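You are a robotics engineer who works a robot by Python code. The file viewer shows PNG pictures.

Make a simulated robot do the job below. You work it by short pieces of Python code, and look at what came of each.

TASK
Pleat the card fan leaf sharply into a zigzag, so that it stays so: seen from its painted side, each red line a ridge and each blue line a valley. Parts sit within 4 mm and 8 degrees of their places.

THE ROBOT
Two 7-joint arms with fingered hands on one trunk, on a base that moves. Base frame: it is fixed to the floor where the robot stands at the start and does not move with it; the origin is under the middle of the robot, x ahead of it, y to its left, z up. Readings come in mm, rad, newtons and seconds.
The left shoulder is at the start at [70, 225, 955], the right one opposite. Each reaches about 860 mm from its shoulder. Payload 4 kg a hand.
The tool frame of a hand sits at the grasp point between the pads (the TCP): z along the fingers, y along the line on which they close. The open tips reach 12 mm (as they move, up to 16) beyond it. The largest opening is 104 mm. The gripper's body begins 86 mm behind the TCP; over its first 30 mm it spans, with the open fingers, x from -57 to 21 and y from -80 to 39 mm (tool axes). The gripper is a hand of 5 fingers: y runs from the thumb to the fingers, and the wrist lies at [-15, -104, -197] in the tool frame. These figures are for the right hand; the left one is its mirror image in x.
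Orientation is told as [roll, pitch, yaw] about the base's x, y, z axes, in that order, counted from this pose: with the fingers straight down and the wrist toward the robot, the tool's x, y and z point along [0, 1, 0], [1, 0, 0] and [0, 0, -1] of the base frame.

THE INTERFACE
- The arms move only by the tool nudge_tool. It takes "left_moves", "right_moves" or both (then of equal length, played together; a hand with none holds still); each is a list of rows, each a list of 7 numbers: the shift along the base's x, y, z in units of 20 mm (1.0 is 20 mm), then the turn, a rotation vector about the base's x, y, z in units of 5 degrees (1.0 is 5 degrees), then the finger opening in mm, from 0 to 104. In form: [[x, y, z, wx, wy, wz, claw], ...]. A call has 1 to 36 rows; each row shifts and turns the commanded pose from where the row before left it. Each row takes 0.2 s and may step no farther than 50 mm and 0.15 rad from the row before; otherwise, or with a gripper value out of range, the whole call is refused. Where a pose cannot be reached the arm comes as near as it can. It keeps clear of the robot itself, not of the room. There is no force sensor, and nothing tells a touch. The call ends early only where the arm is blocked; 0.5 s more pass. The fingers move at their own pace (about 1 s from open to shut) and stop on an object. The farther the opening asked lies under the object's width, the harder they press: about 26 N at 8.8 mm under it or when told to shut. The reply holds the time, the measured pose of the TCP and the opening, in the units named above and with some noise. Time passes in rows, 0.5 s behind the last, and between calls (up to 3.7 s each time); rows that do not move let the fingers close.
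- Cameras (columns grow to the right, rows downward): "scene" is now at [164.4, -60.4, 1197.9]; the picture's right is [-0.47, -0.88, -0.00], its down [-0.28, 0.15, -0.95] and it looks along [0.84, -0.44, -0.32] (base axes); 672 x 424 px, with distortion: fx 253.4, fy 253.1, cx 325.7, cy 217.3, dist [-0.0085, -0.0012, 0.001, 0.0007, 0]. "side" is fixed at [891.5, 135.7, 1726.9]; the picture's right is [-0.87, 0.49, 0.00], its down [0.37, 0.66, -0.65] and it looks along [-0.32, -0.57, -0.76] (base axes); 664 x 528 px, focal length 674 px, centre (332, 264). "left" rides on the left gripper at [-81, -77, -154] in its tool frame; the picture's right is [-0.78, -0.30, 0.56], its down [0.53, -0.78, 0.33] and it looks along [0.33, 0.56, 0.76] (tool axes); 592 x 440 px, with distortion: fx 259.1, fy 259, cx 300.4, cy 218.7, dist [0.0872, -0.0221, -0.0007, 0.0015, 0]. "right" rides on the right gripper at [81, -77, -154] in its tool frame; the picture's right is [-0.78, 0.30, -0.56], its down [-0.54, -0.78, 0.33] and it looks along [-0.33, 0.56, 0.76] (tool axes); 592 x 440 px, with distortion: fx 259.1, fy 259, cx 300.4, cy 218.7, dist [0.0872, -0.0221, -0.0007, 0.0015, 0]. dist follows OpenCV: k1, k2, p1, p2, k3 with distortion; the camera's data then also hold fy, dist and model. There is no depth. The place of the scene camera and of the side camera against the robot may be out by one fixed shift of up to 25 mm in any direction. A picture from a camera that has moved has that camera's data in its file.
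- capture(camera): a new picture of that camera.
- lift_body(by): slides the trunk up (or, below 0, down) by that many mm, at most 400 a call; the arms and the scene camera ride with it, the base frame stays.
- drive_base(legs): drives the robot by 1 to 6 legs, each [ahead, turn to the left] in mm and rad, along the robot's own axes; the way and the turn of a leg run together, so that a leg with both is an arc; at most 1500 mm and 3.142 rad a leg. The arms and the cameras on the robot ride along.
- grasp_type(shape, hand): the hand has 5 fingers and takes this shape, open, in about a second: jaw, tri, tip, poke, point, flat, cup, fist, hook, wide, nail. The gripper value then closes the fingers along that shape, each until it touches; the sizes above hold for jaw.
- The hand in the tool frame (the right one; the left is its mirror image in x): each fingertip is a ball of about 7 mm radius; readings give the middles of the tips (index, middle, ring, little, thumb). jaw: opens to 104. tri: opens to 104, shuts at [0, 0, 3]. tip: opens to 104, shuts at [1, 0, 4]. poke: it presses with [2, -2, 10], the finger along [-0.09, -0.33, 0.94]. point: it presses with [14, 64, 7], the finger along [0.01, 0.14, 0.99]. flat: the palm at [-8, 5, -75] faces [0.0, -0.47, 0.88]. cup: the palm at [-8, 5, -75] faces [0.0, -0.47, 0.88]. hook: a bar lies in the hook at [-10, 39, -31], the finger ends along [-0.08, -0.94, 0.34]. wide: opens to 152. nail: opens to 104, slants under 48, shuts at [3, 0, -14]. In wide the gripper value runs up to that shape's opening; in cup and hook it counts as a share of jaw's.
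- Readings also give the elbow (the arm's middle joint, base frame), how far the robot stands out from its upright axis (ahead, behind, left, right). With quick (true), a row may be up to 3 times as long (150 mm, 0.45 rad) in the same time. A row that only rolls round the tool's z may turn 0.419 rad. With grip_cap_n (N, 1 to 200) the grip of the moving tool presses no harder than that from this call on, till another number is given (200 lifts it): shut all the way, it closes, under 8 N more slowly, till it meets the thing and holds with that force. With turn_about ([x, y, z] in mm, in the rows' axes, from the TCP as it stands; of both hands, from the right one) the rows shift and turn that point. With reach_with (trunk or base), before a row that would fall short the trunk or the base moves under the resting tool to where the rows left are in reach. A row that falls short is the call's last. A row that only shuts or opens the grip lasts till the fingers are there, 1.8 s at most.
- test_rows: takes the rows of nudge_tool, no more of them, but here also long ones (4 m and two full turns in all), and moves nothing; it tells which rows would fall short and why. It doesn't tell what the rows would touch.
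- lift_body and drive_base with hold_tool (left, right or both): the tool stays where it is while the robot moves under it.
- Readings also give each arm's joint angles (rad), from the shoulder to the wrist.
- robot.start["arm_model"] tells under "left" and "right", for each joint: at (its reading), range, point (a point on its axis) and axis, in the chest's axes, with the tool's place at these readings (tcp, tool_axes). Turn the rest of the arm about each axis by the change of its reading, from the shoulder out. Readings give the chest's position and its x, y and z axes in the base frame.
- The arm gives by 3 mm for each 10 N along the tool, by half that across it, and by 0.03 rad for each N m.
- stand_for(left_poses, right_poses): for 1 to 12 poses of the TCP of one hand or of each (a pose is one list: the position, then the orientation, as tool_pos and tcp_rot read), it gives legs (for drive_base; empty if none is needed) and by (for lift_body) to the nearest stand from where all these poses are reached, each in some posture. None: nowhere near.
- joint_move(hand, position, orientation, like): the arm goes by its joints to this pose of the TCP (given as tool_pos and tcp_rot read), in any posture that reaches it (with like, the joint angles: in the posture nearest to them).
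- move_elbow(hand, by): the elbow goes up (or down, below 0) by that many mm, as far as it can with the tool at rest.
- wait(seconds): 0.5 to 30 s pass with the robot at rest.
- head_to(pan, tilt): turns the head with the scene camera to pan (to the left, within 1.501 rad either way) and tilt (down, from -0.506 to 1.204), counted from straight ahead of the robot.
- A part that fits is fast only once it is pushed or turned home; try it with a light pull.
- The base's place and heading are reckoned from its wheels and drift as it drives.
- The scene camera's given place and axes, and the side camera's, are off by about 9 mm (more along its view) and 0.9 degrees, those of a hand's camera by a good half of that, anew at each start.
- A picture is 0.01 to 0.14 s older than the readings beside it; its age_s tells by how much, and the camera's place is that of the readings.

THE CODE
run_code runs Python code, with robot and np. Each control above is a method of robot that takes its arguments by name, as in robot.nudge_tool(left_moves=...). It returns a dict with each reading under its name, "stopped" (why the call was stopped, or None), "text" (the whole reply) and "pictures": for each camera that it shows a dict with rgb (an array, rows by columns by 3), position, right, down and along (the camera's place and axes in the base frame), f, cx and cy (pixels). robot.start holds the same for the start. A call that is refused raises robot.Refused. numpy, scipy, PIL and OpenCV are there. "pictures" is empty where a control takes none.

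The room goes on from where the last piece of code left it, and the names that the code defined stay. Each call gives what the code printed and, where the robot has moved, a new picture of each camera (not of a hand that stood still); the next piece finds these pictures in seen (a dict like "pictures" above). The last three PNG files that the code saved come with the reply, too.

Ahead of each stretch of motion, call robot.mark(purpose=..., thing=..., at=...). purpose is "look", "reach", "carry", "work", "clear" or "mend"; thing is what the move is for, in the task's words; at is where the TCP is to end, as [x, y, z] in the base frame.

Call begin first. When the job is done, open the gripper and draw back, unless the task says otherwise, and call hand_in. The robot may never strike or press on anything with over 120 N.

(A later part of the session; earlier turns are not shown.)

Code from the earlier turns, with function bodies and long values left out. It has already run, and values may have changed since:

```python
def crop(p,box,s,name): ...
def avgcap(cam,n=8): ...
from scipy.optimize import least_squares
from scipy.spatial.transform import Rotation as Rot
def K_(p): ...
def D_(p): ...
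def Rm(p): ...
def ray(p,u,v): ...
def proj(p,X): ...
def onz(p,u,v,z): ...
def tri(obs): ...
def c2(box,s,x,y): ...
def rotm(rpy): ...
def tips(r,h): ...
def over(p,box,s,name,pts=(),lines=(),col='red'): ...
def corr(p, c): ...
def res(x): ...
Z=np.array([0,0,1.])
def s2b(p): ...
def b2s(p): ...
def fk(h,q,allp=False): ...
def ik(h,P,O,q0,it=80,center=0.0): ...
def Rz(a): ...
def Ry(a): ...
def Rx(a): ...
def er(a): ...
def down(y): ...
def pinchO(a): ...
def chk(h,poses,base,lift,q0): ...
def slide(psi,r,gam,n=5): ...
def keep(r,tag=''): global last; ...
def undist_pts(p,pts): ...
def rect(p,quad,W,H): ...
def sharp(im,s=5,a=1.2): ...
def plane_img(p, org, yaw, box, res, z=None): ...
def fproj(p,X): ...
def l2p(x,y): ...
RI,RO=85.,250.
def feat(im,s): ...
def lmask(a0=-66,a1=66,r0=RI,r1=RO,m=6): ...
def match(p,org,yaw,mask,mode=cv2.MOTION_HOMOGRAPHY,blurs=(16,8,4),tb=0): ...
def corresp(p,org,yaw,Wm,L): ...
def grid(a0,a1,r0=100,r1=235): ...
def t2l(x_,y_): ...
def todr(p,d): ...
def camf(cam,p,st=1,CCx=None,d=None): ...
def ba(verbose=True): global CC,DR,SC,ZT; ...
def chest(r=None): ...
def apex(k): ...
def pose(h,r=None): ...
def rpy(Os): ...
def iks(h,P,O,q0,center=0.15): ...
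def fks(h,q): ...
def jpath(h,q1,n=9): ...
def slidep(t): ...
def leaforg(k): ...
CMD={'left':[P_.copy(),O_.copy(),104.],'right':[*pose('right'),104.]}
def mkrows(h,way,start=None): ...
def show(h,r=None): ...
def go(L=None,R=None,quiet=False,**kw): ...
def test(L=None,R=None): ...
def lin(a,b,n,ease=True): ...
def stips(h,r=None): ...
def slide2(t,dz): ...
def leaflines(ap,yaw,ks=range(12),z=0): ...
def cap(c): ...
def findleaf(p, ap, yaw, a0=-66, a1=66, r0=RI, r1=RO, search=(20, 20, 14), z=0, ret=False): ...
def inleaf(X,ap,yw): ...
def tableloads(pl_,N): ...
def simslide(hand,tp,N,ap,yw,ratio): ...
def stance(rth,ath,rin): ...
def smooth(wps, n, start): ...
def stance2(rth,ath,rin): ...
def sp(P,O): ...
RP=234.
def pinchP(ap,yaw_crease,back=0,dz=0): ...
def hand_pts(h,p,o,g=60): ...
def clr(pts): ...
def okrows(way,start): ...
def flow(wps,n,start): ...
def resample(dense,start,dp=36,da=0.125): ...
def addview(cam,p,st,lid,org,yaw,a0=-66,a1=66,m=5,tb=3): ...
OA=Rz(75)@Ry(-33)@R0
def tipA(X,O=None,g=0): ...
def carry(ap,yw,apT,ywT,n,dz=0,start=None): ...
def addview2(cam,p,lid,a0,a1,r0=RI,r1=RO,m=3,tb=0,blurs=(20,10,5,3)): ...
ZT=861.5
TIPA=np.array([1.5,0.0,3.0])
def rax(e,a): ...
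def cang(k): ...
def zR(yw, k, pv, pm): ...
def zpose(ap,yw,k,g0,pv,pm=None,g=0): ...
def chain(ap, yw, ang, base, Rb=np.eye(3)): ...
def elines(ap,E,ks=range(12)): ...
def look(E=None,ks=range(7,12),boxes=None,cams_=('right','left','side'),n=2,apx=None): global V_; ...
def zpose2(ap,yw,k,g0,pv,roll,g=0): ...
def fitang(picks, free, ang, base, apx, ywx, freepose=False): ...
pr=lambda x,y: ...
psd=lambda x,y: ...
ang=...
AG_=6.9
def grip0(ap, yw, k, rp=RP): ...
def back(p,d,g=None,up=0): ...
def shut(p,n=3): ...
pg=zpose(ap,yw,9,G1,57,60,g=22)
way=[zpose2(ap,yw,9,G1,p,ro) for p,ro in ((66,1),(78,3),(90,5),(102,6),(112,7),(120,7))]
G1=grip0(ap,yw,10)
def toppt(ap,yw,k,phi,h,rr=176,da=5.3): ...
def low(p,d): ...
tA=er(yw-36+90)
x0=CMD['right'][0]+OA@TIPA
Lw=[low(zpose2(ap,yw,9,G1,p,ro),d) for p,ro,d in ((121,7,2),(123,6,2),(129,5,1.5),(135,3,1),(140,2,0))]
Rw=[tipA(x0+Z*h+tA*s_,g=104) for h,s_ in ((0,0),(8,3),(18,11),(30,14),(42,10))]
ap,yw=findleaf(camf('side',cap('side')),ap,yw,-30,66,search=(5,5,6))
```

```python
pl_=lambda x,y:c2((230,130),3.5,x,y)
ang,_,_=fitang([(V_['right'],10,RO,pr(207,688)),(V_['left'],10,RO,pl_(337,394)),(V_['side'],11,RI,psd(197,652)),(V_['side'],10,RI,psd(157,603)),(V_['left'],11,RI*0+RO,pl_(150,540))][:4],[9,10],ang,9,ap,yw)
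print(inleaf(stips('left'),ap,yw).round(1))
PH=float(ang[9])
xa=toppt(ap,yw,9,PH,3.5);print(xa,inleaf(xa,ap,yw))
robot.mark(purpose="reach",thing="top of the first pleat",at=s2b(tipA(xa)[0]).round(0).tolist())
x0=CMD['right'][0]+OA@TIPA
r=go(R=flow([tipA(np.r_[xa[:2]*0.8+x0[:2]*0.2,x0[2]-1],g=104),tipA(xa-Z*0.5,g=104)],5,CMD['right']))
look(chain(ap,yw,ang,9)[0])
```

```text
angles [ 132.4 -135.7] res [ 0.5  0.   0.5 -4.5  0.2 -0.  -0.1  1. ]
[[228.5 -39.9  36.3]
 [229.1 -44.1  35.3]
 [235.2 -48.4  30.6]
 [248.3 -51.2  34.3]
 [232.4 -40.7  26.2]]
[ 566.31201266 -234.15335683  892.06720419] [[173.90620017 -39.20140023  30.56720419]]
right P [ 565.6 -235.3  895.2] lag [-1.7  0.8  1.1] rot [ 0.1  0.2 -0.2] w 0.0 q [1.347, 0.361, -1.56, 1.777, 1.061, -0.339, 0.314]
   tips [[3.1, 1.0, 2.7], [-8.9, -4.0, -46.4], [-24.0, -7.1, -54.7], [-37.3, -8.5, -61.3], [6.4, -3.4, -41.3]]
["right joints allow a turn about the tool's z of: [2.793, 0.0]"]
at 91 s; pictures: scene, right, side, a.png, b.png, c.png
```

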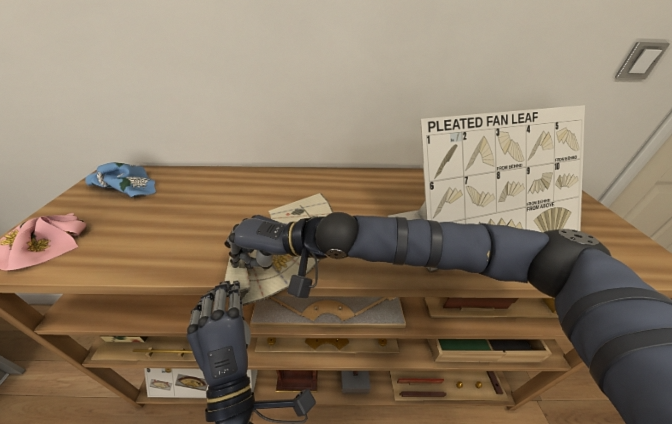

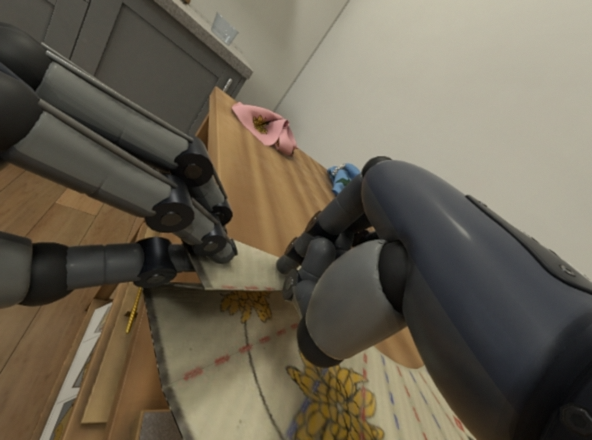

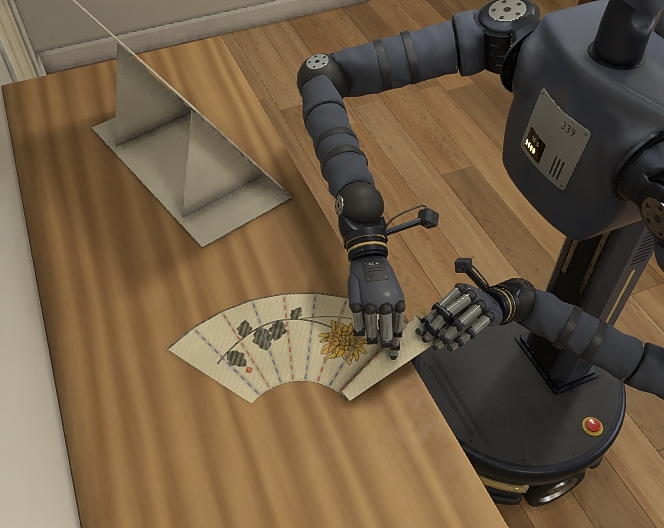

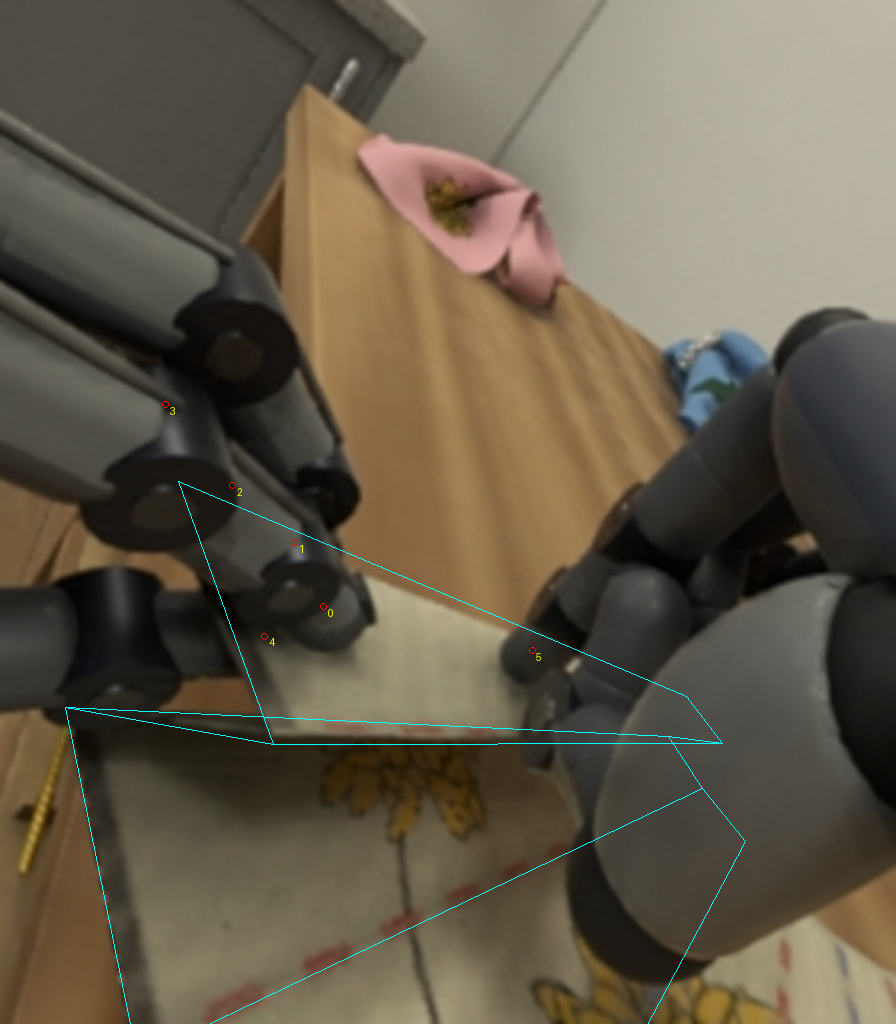

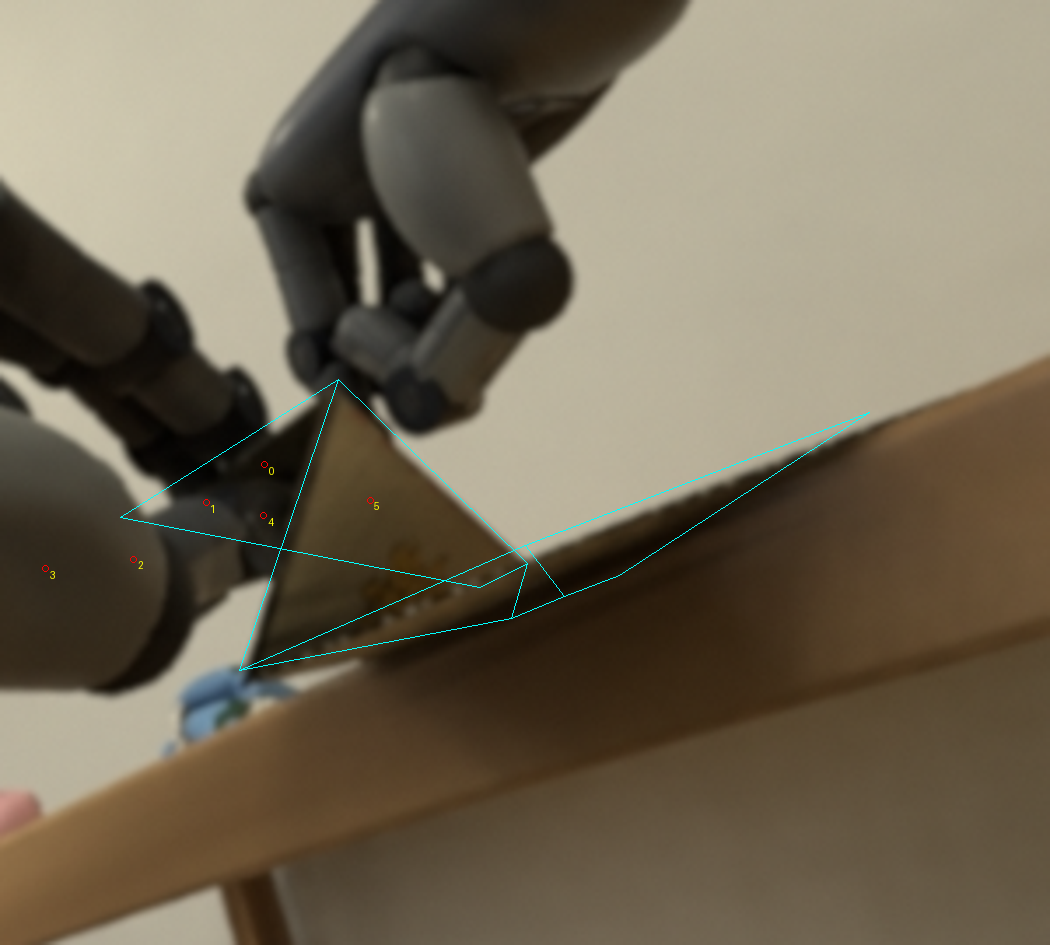

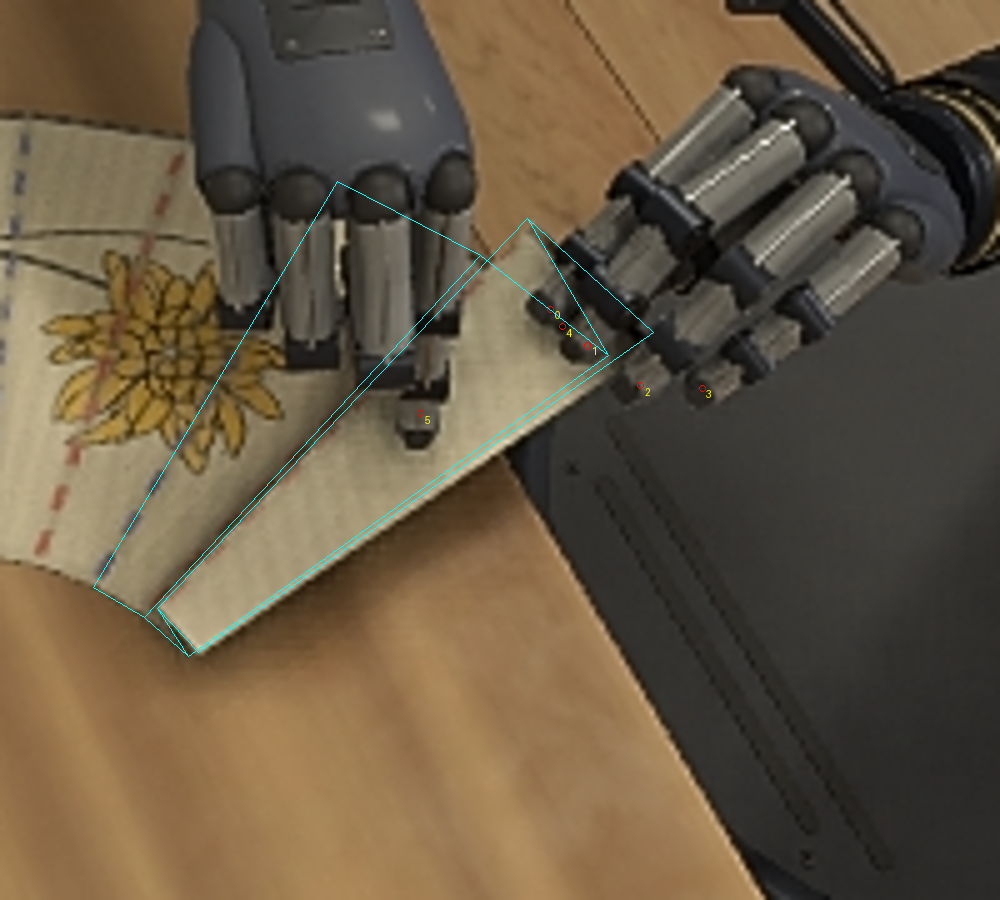

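```python
c=CMD['left']
Rw=[tipA(xa-Z*4,g=104)]*5
Lw=[(c[0],c[1],0),back(c,0,12,3),back(c,4,14,4),back(c,16,16,4),back(c,30,22,3)]
robot.mark(purpose="work",thing="first pleat of the fan leaf",at=s2b(tipA(toppt(ap,yw,9,180,3))[0]).round(0).tolist())
r=go(L=Lw,R=Rw)
ap,yw=findleaf(camf('side',cap('side')),ap,yw,-30,66,search=(5,5,6))
look(chain(ap,yw,ang,9)[0])
```

```text
left P [ 477.5 -251.7  898.5] lag [-0.2 -0.7 -1.2] rot [-0.1  0.2 -0.4] w 22.7 q [-0.264, 0.478, -0.85, 2.272, 1.19, 1.204, -1.517]
   tips [[-5.5, 17.0, 3.9], [9.6, 18.3, 3.6], [28.4, 16.4, -0.3], [42.0, 18.5, -11.9], [0.0, -19.9, 3.3]]
right P [ 566.4 -236.4  890.4] lag [-0.9 -0.3 -0.2] rot [ 0.1  0.2 -0.2] w 0.0 q [1.34, 0.363, -1.562, 1.777, 1.056, -0.335, 0.312]
   tips [[2.5, 0.8, 3.7], [-8.9, -4.0, -46.4], [-24.0, -7.1, -54.7], [-37.3, -8.5, -61.3], [6.4, -3.4, -41.3]]
["left joints allow a turn about the tool's z of: [0.873, -1.745]", "right joints allow a turn about the tool's z of: [2.094, 0.0]"]
leaf [ 732.22 -182.9  -123.59] inl 0.66
at 93 s; pictures: scene, right, left, side, a.png, b.png, c.png
```

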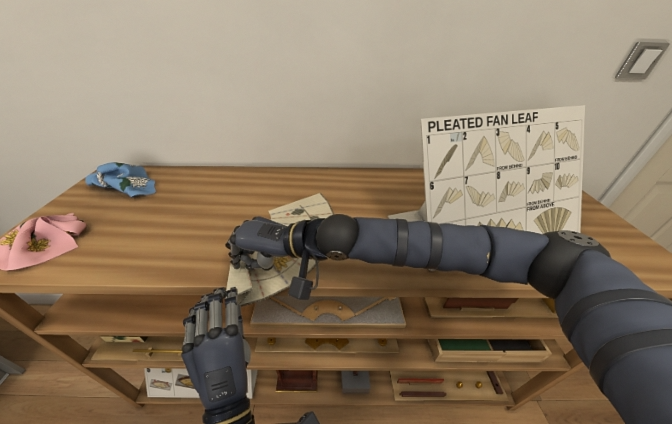

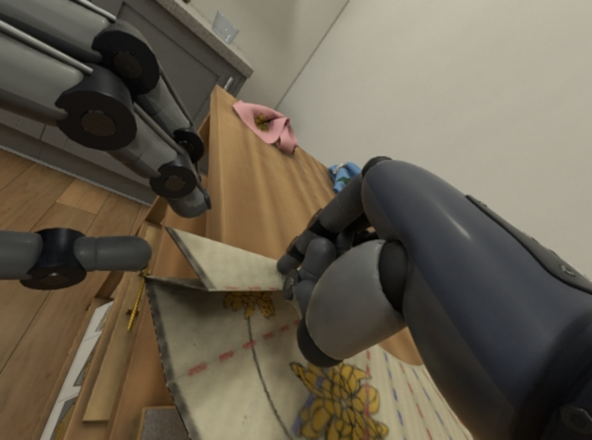

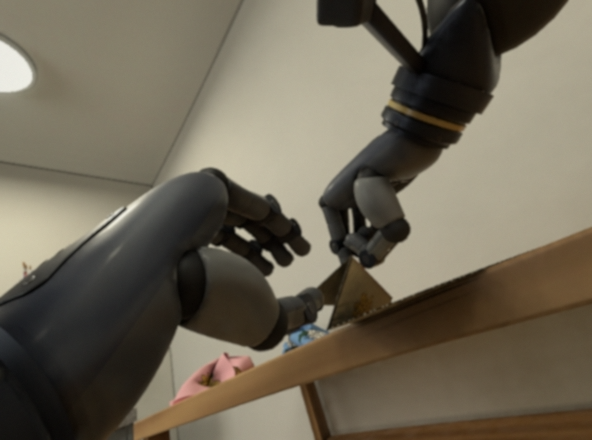

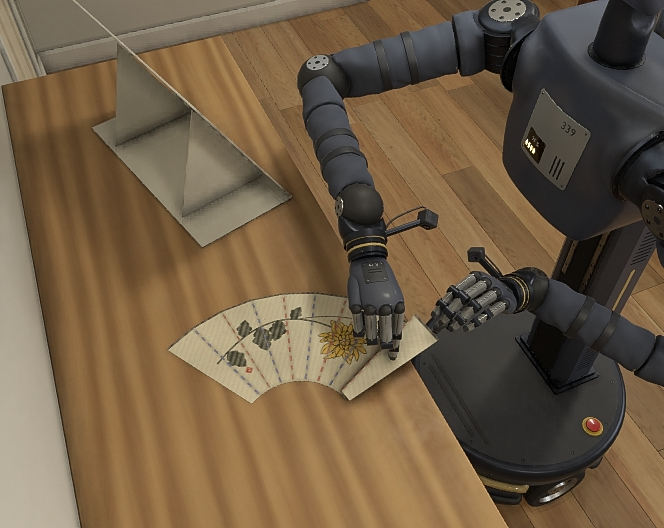

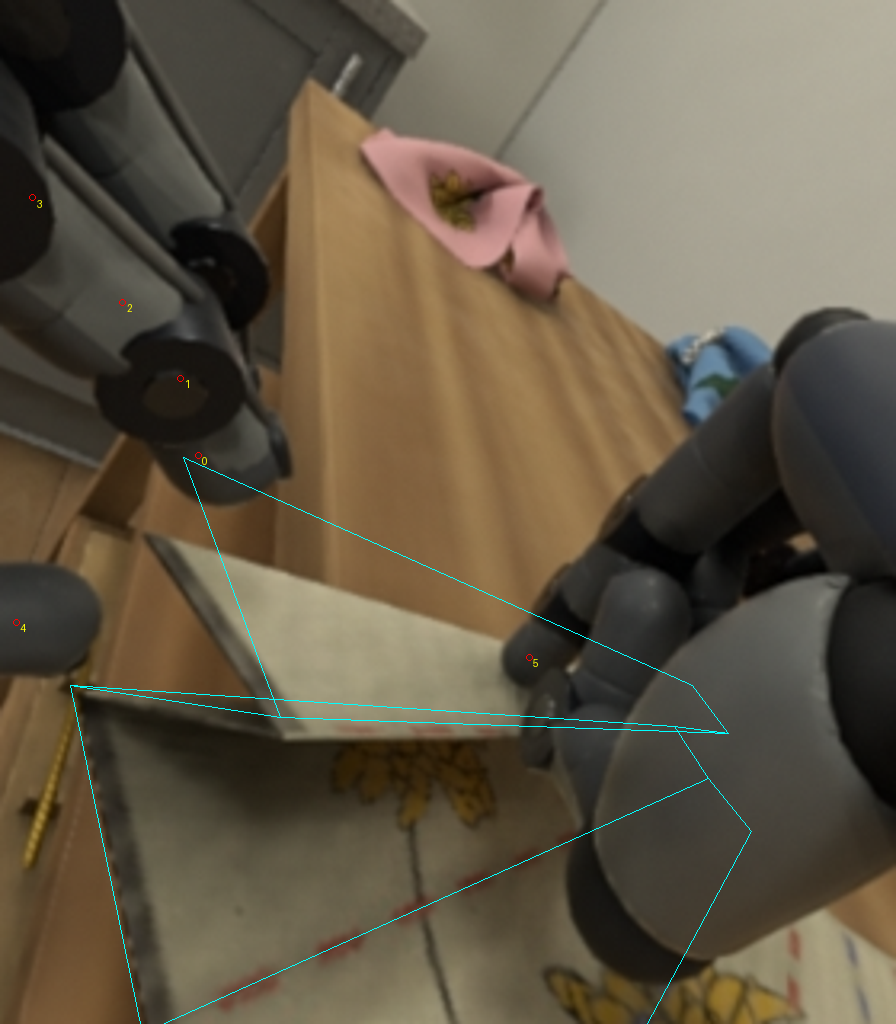

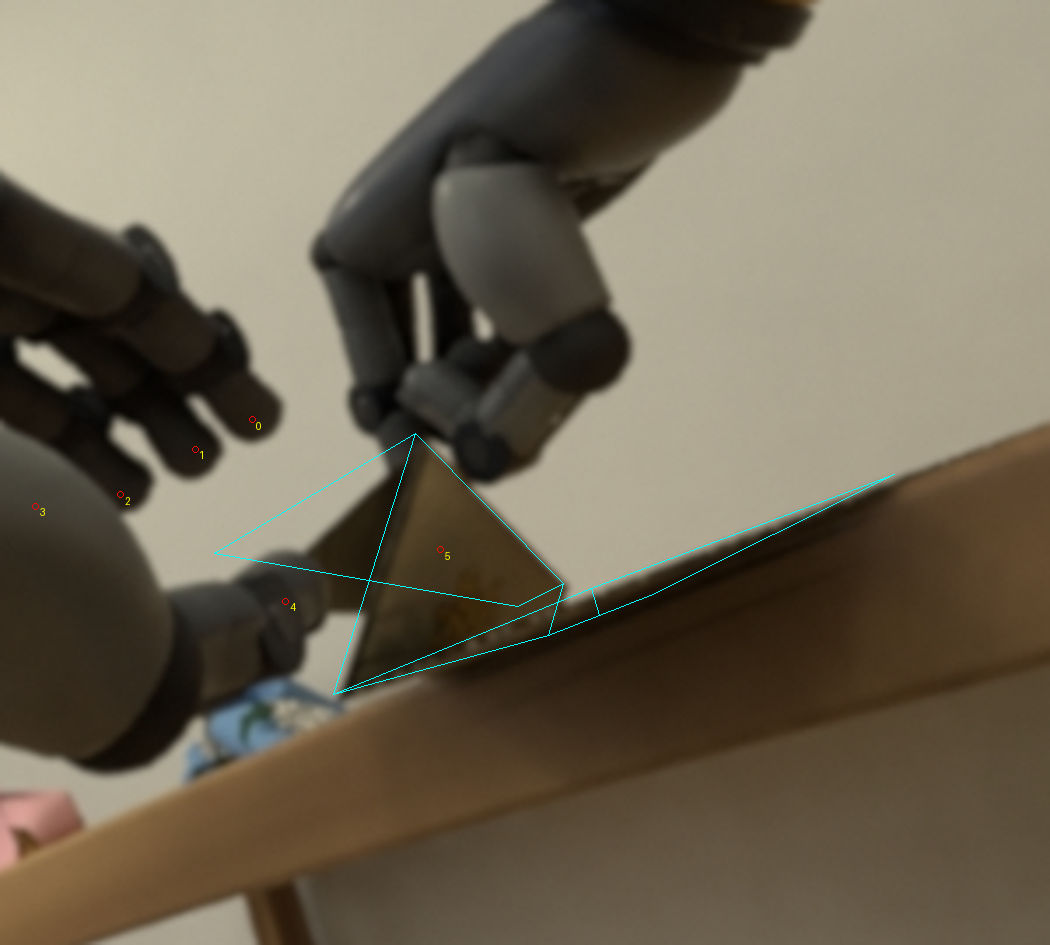

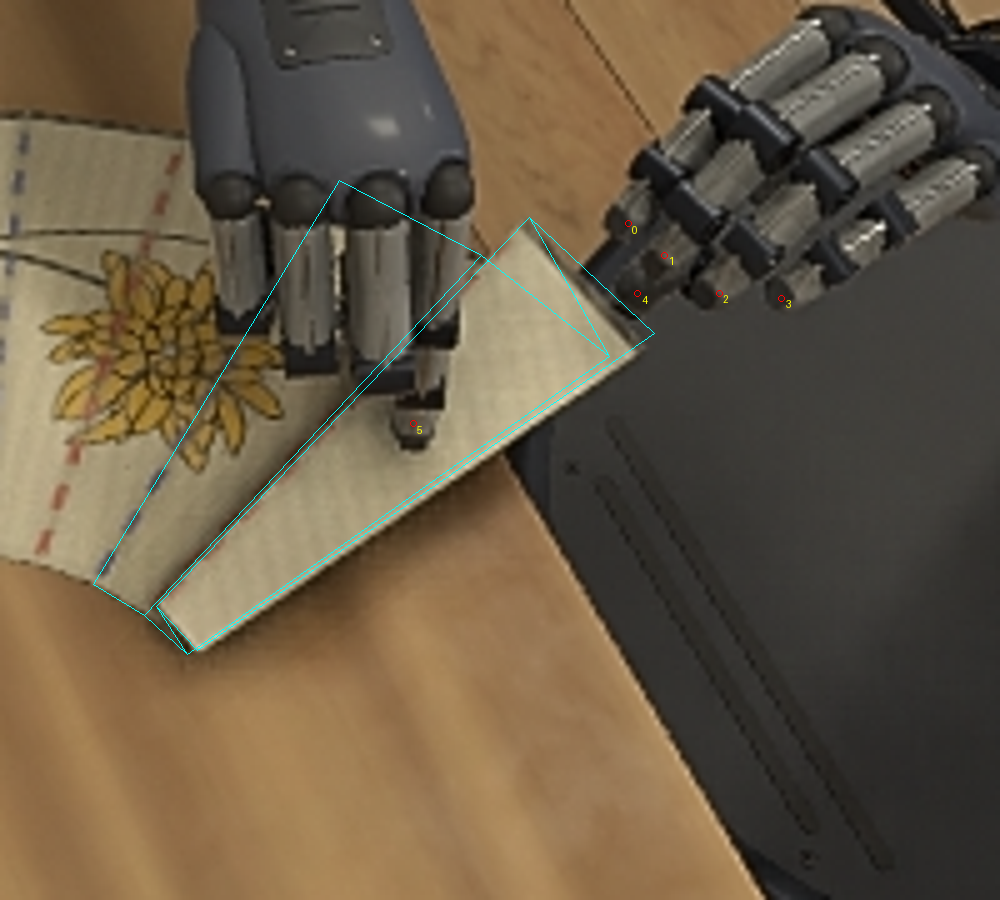

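```python
x0=CMD['right'][0]+OA@TIPA
PH=137
d0=x0-toppt(ap,yw,9,PH,3.5);print(d0)
Rw=[tipA(toppt(ap,yw,9,p,3.5)+d0*np.array([1,1,0])+Z*h,g=104) for p,h in ((145,d0[2]),(154,-1),(163,0),(171,0),(177,0),(180,-1),(180,-4))]
pg=(*grip0(ap,yw,8),30)
Lw=lin(CMD['left'],back(pg,30,30,3),7)
r=go(L=Lw,R=Rw)
ap,yw=findleaf(camf('side',cap('side')),ap,yw,-30,66,search=(5,5,4))
ang[9]=179;ang[10]=-179
look(chain(ap,yw,ang,9)[0],boxes={'left':((250,150,550,350),3.5)})
print(inleaf(stips('right'),ap,yw)[0])
```

```text
[-0.11608836  2.25704787 -1.95929443]
left P [ 480.6 -271.3  863.5] lag [ 0.1  0.7 -0.5] rot [ 0.1  0.3 -0.2] w 30.8 q [-0.188, 0.387, -0.902, 2.002, 0.997, 1.351, -1.419]
   tips [[-6.9, 22.4, 4.6], [10.8, 21.4, 4.1], [27.2, 22.8, 0.5], [43.3, 23.6, -11.1], [-0.2, -23.2, 2.4]]
right P [ 566.5 -246.3  872.5] lag [-2.4 -0.3  9. ] rot [ 1.  -0.4 -0.1] w 0.0 q [1.306, 0.393, -1.587, 1.773, 1.047, -0.278, 0.274]
   tips [[2.5, 0.8, 3.7], [-8.9, -4.0, -46.4], [-24.0, -7.1, -54.7], [-37.3, -8.5, -61.3], [6.4, -3.4, -41.3]]
["left joints allow a turn about the tool's z of: [1.222, -2.094]", "right joints allow a turn about the tool's z of: [1.745, 0.0]"]
leaf [ 730.89 -182.98 -123.41] inl 0.68
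[176.56522125 -36.73303014   8.37532096]
at 96 s; pictures: scene, right, left, side, a.png, b.png, c.png
```

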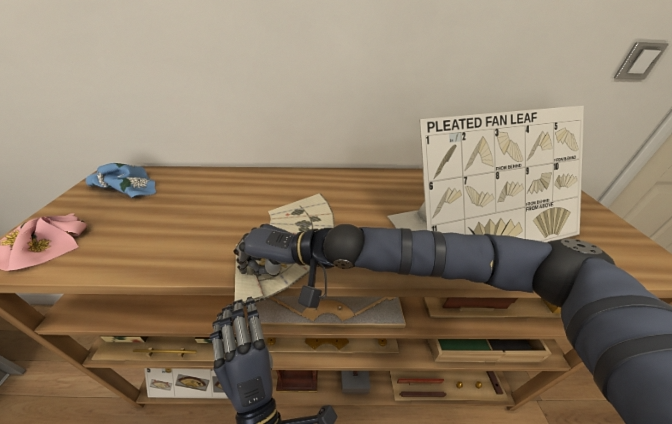

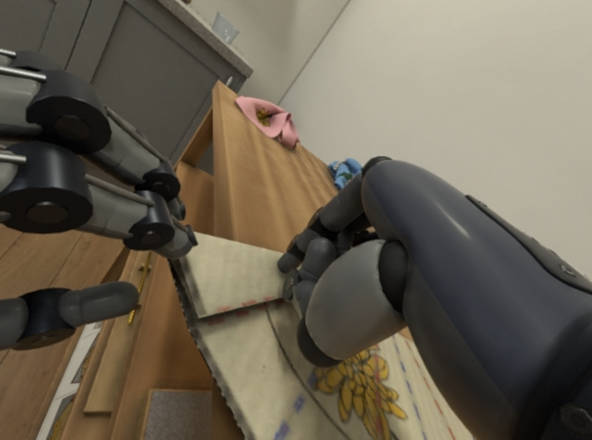

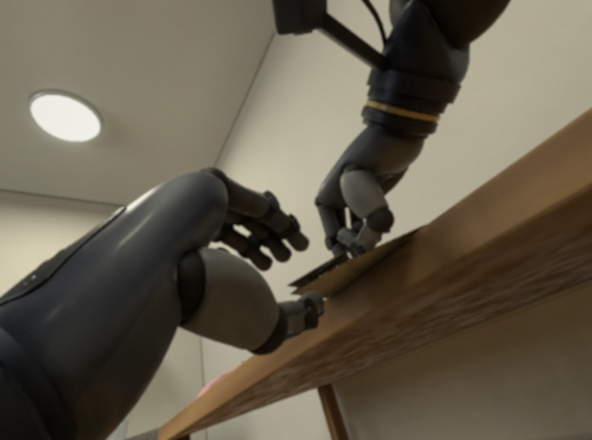

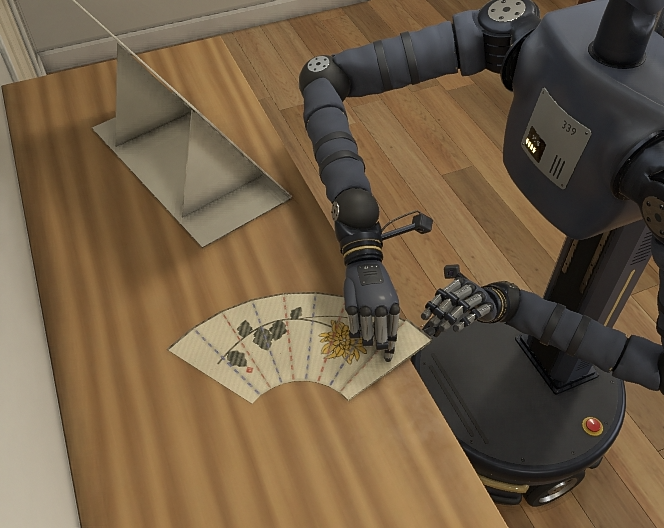

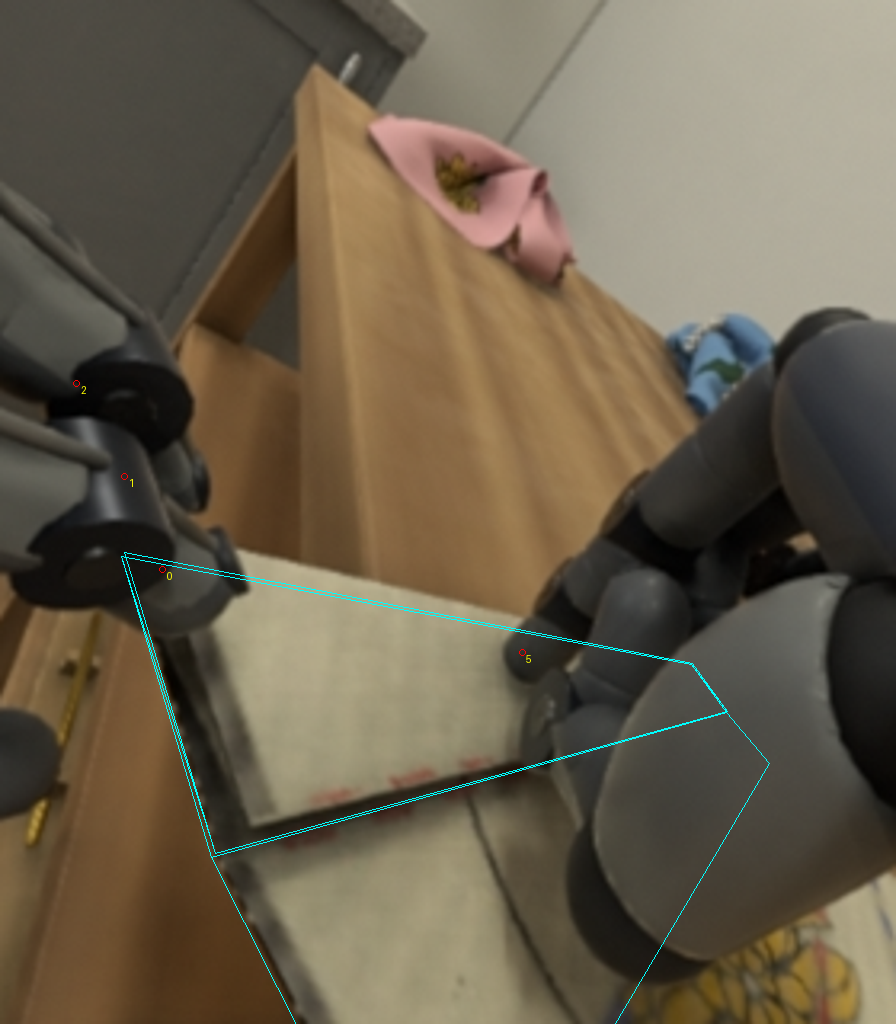

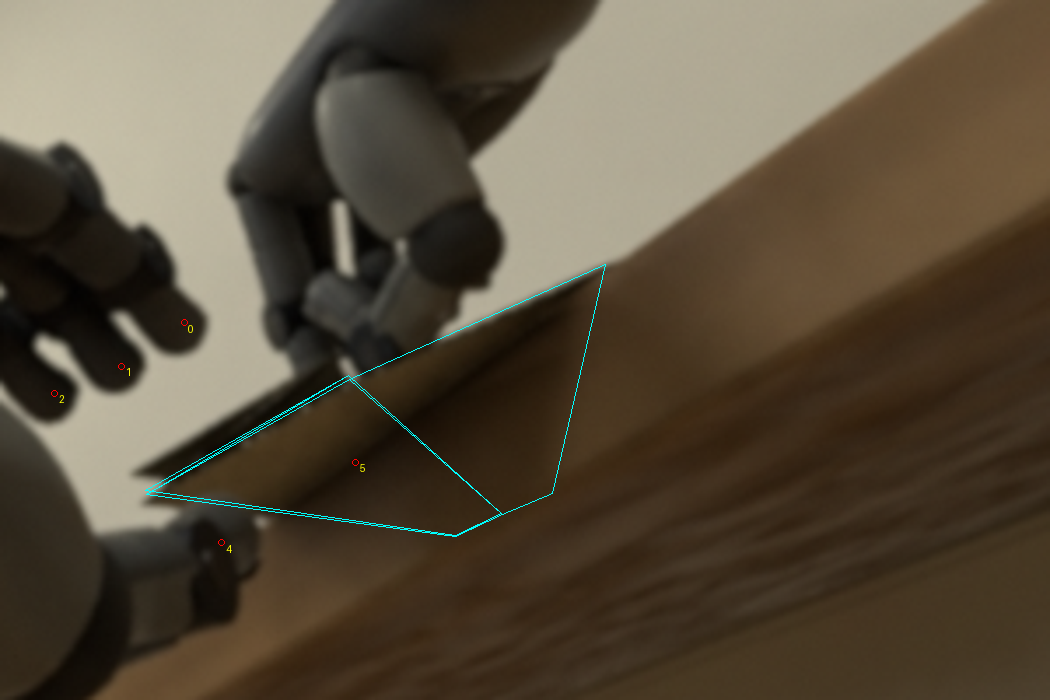

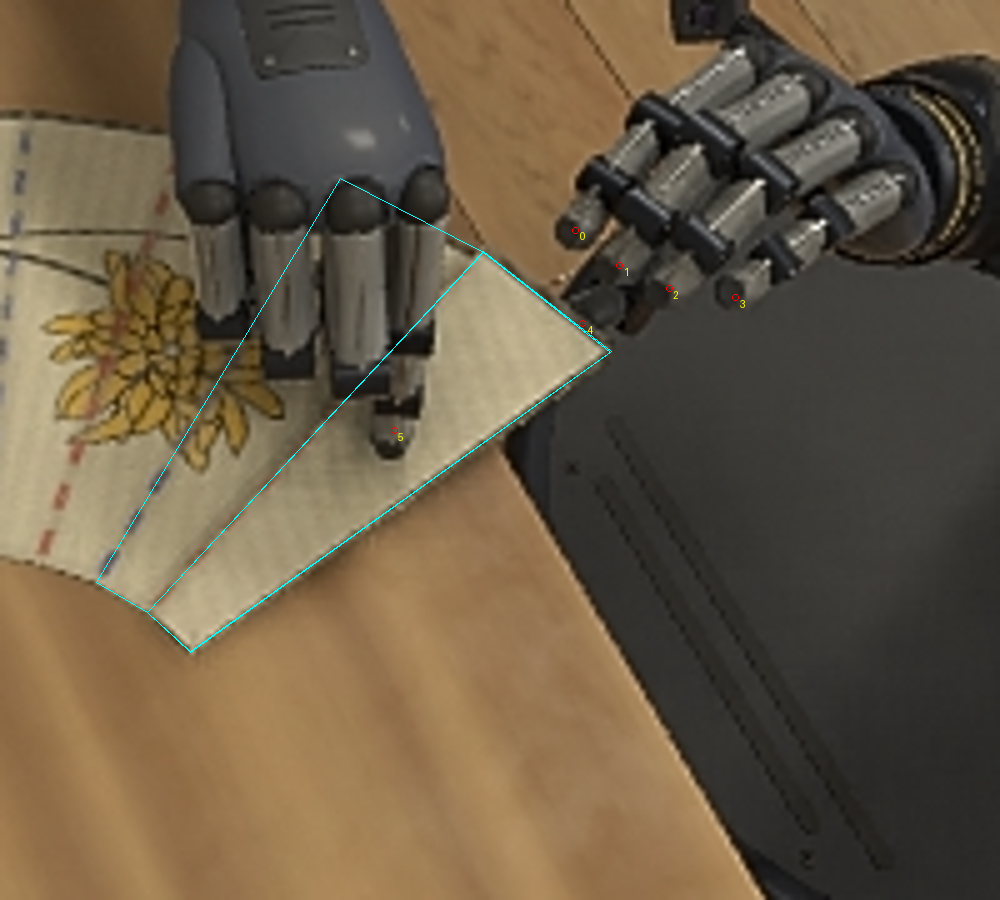

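```python
TS=6.0   # thickness per pleat at the pinch
def gripj(ap,yw,j,g=0):
    # pinch on the stack of j finished pleats
    P,O=grip0(ap,yw,10-2*j);return (P+Z*(TS*j/2-0.5),O,g)
pg=gripj(ap,yw,1,26)
robot.mark(purpose="reach",thing="the gathered pleats",at=s2b(pg[0]).round(0).tolist())
xr=CMD['right'][0]+Z*5
r=go(L=lin(CMD['left'],pg,4)+[(pg[0],pg[1],8)],R=lin(CMD['right'],(xr,OA,104),3))
r=go(L=shut(pg,4))
print(inleaf(stips('left'),ap,yw).round(1))
look(chain(ap,yw,ang,9)[0],boxes={'left':((250,150,550,350),3.5)})
```

```text
left P [ 508.1 -264.3  864. ] lag [ 0.3 -1.4  0.5] rot [ 0.1  0.2 -0.2] w 7.8 q [-0.143, 0.386, -0.857, 1.977, 1.045, 1.312, -1.398]
   tips [[-6.0, 10.2, 4.4], [10.2, 11.2, 3.7], [27.2, 5.7, 1.0], [41.5, 8.2, -11.6], [-0.7, -11.2, 3.4]]
right P [ 565.9 -244.1  875. ] lag [-3.   1.9  6.5] rot [ 0.7 -0.1 -0. ] w 0.0 q [1.312, 0.389, -1.585, 1.773, 1.054, -0.288, 0.276]
   tips [[3.2, -5.4, 1.1], [-8.9, -4.0, -46.4], [-24.0, -7.1, -54.7], [-37.3, -8.5, -61.3], [6.4, -3.4, -41.3]]
["left joints allow a turn about the tool's z of: [1.222, -1.92]", "right joints allow a turn about the tool's z of: [1.745, 0.0]"]
left P [ 508.  -263.3  862.6] lag [ 0.2 -0.4 -0.9] rot [ 0.2  0.4 -0.3] w 6.0 q [-0.143, 0.386, -0.859, 1.976, 1.045, 1.312, -1.396]
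   tips [[-2.9, 8.9, 2.7], [10.6, 8.5, 3.7], [27.8, 4.8, 1.4], [42.9, 6.1, -12.9], [0.6, -8.1, 1.7]]
["left joints allow a turn about the tool's z of: [1.222, -1.92]"]
[[234.2 -36.1  10. ]
 [233.4 -39.4   9.6]
 [237.  -43.5   6. ]
 [253.2 -46.6   7.5]
 [235.3 -36.9  -7. ]]
at 100 s; pictures: scene, left, side, a.png, b.png, c.png
```

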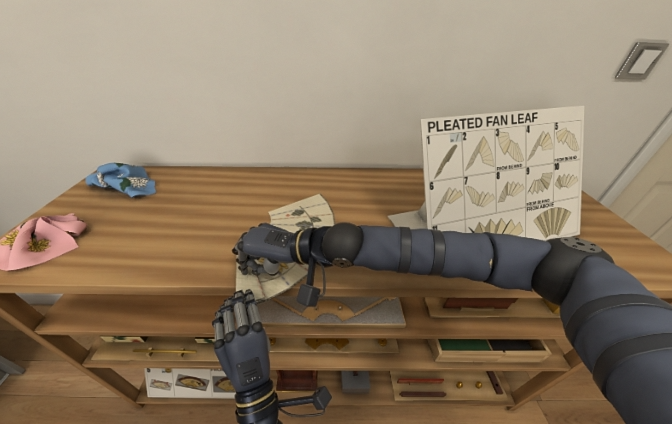

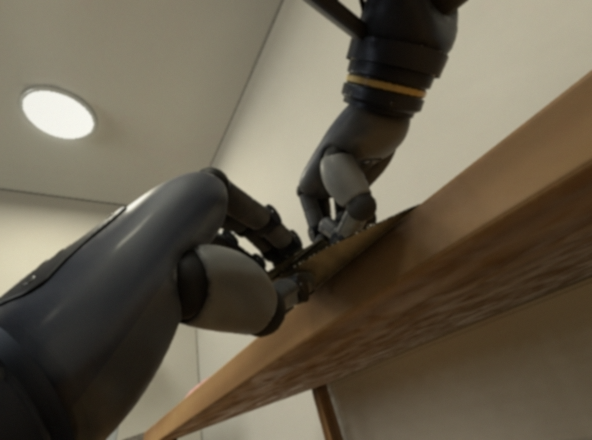

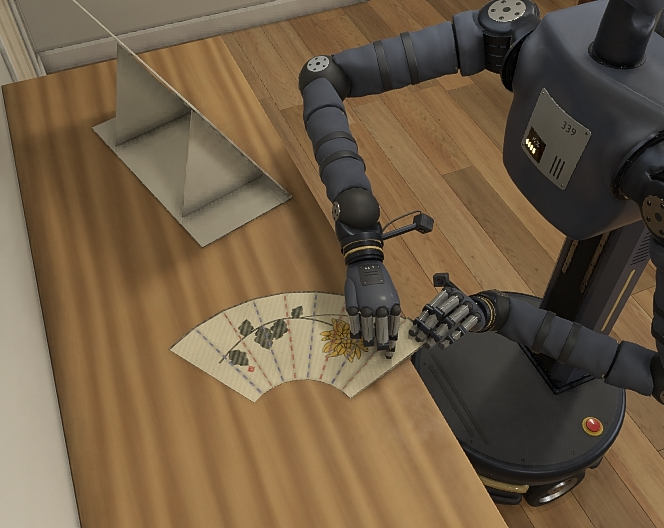

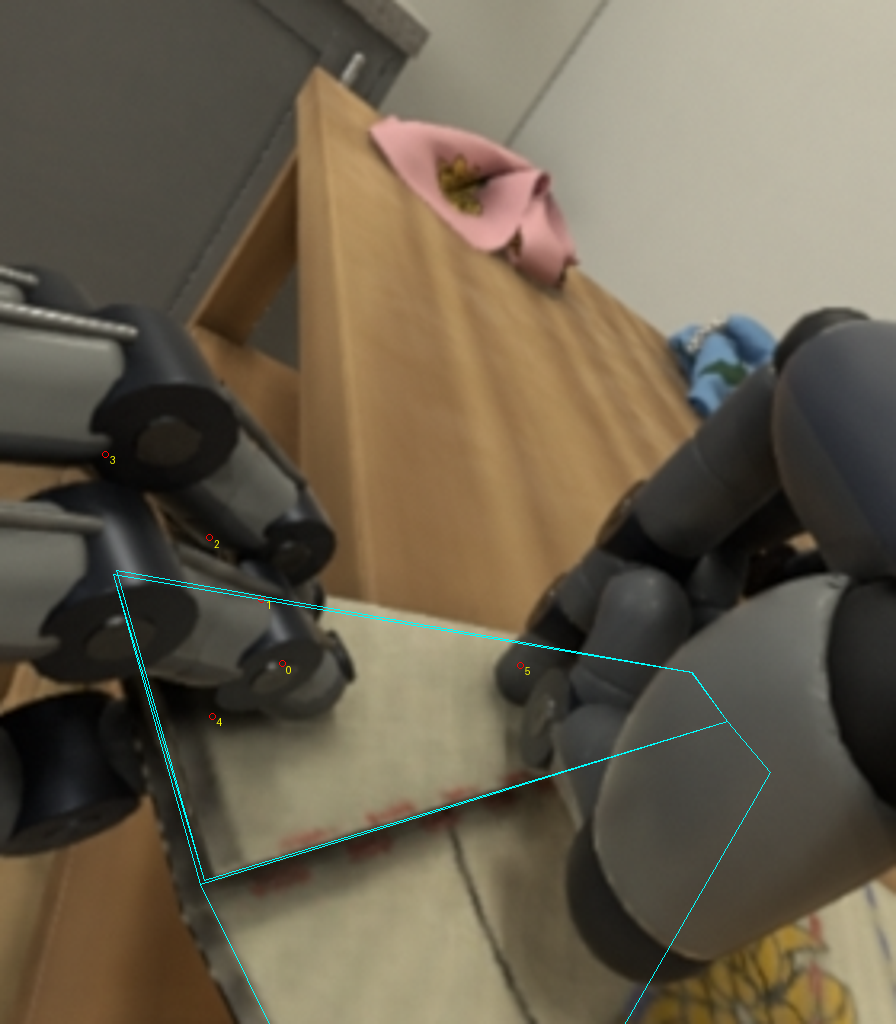

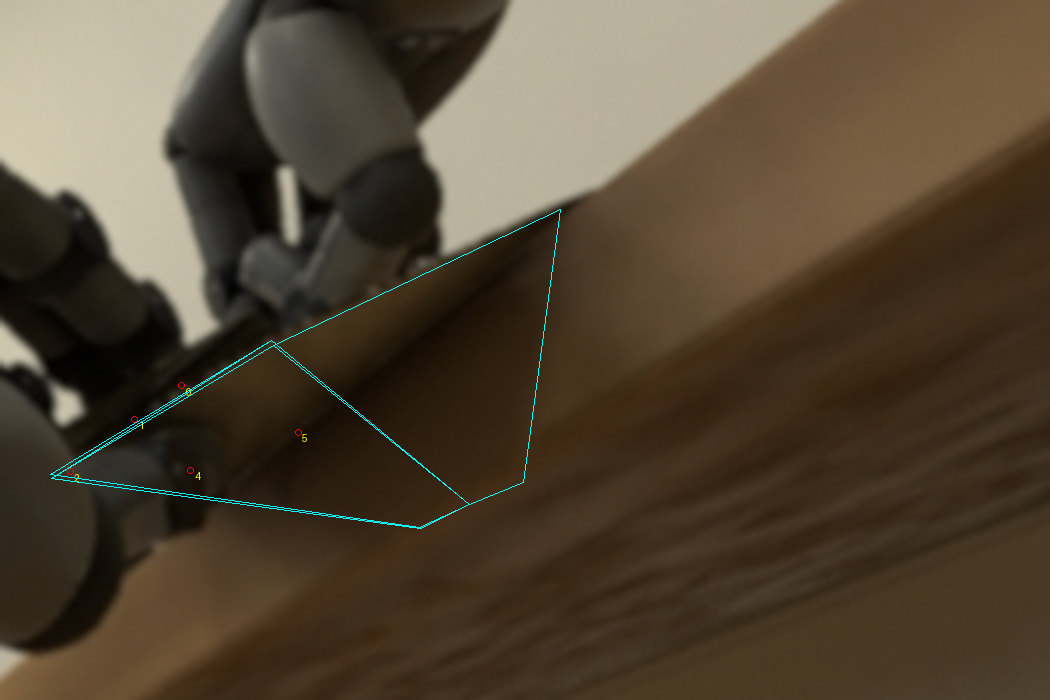

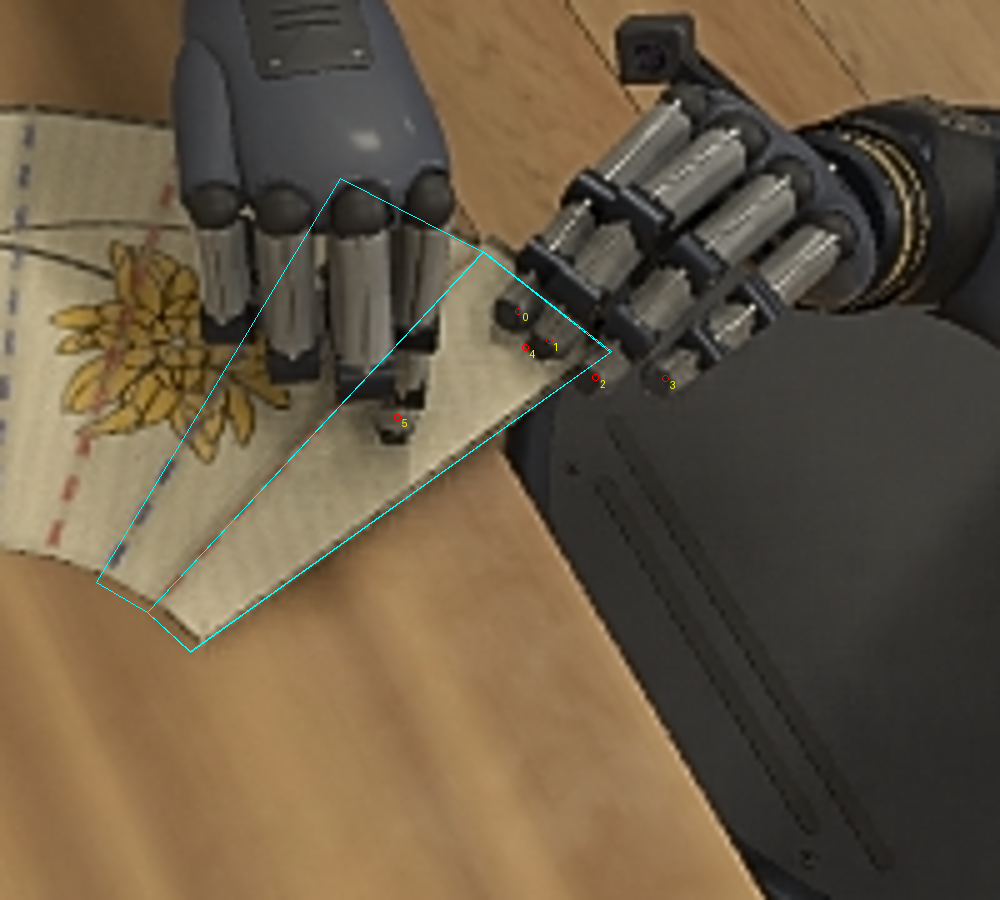

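```python
ap,yw=findleaf(V_['side'],ap,yw,-18,66,search=(5,5,4));print(inleaf(stips('left'),ap,yw).round(1))
def nextpose(j): return np.array([735,-200,ZT]),188-cang(9-2*j)-6-360
def basept(ap,yw,j,h,rr=176,da=8.0): return ap+rr*er(yw+cang(9-2*j)+da)+Z*h
apT,ywT=nextpose(1);print(ywT)
x0=CMD['right'][0]+OA@TIPA
Lc=carry(ap,yw,apT,ywT,11,0.5)
Lw=[tuple(CMD['left'])]*2+Lc
xb=basept(apT,ywT,1,22)
Rw=[tipA(x0+Z*10,g=104),tipA(x0+Z*22,g=104)]+flow([tipA((x0+xb)/2+Z*20,g=104),tipA(xb,g=104)],11,tipA(x0+Z*22,g=104))
robot.mark(purpose="carry",thing="fan leaf",at=s2b(Lw[-1][0]).round(0).tolist())
r=go(L=Lw,R=Rw)
ap,yw=findleaf(camf('side',cap('side')),apT,ywT,6,66,search=(10,10,4));print(inleaf(stips('left'),ap,yw).round(1))
ang[9]=172.5;ang[10]=-172.5
look(chain(ap,yw,ang,7)[0],ks=range(4,12))
```

```text
leaf [ 726.86 -183.76 -122.87] inl 0.75
[[230.2 -36.4  10. ]
 [229.3 -39.8   9.6]
 [232.9 -44.    6. ]
 [249.1 -47.1   7.5]
 [231.2 -37.3  -7. ]]
-160
left P [ 511.9 -130.8  865.1] lag [-0.7  0.   1.1] rot [ 0.  -0.1  0.1] w 5.4 q [-0.192, 1.162, -0.75, 1.974, 1.096, 1.311, -0.442]
   tips [[-3.5, 10.5, 3.6], [9.7, 9.1, 2.5], [27.8, 4.8, 1.4], [42.9, 6.1, -12.9], [-1.6, -6.7, 2.2]]
right P [ 562.5 -230.8  884.8] lag [-0.2  1.7 -1.2] rot [ 0.  -0.1 -0.1] w 0.0 q [1.323, 0.354, -1.564, 1.782, 0.993, -0.339, 0.356]
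   tips [[1.8, 0.1, 3.2], [-8.9, -4.0, -46.4], [-24.0, -7.1, -54.7], [-37.3, -8.5, -61.3], [6.4, -3.4, -41.3]]
["left joints allow a turn about the tool's z of: [2.269, -1.92]", "right joints allow a turn about the tool's z of: [1.745, 0.0]"]
leaf [ 732.15 -203.15 -160.34] inl 0.61
[[228.3 -37.   14.1]
 [229.7 -40.3  12.7]
 [232.6 -44.7   8.4]
 [249.1 -47.7   9.7]
 [229.7 -37.5  -3.1]]
at 103 s; pictures: scene, right, left, side, a.png, b.png, c.png
```

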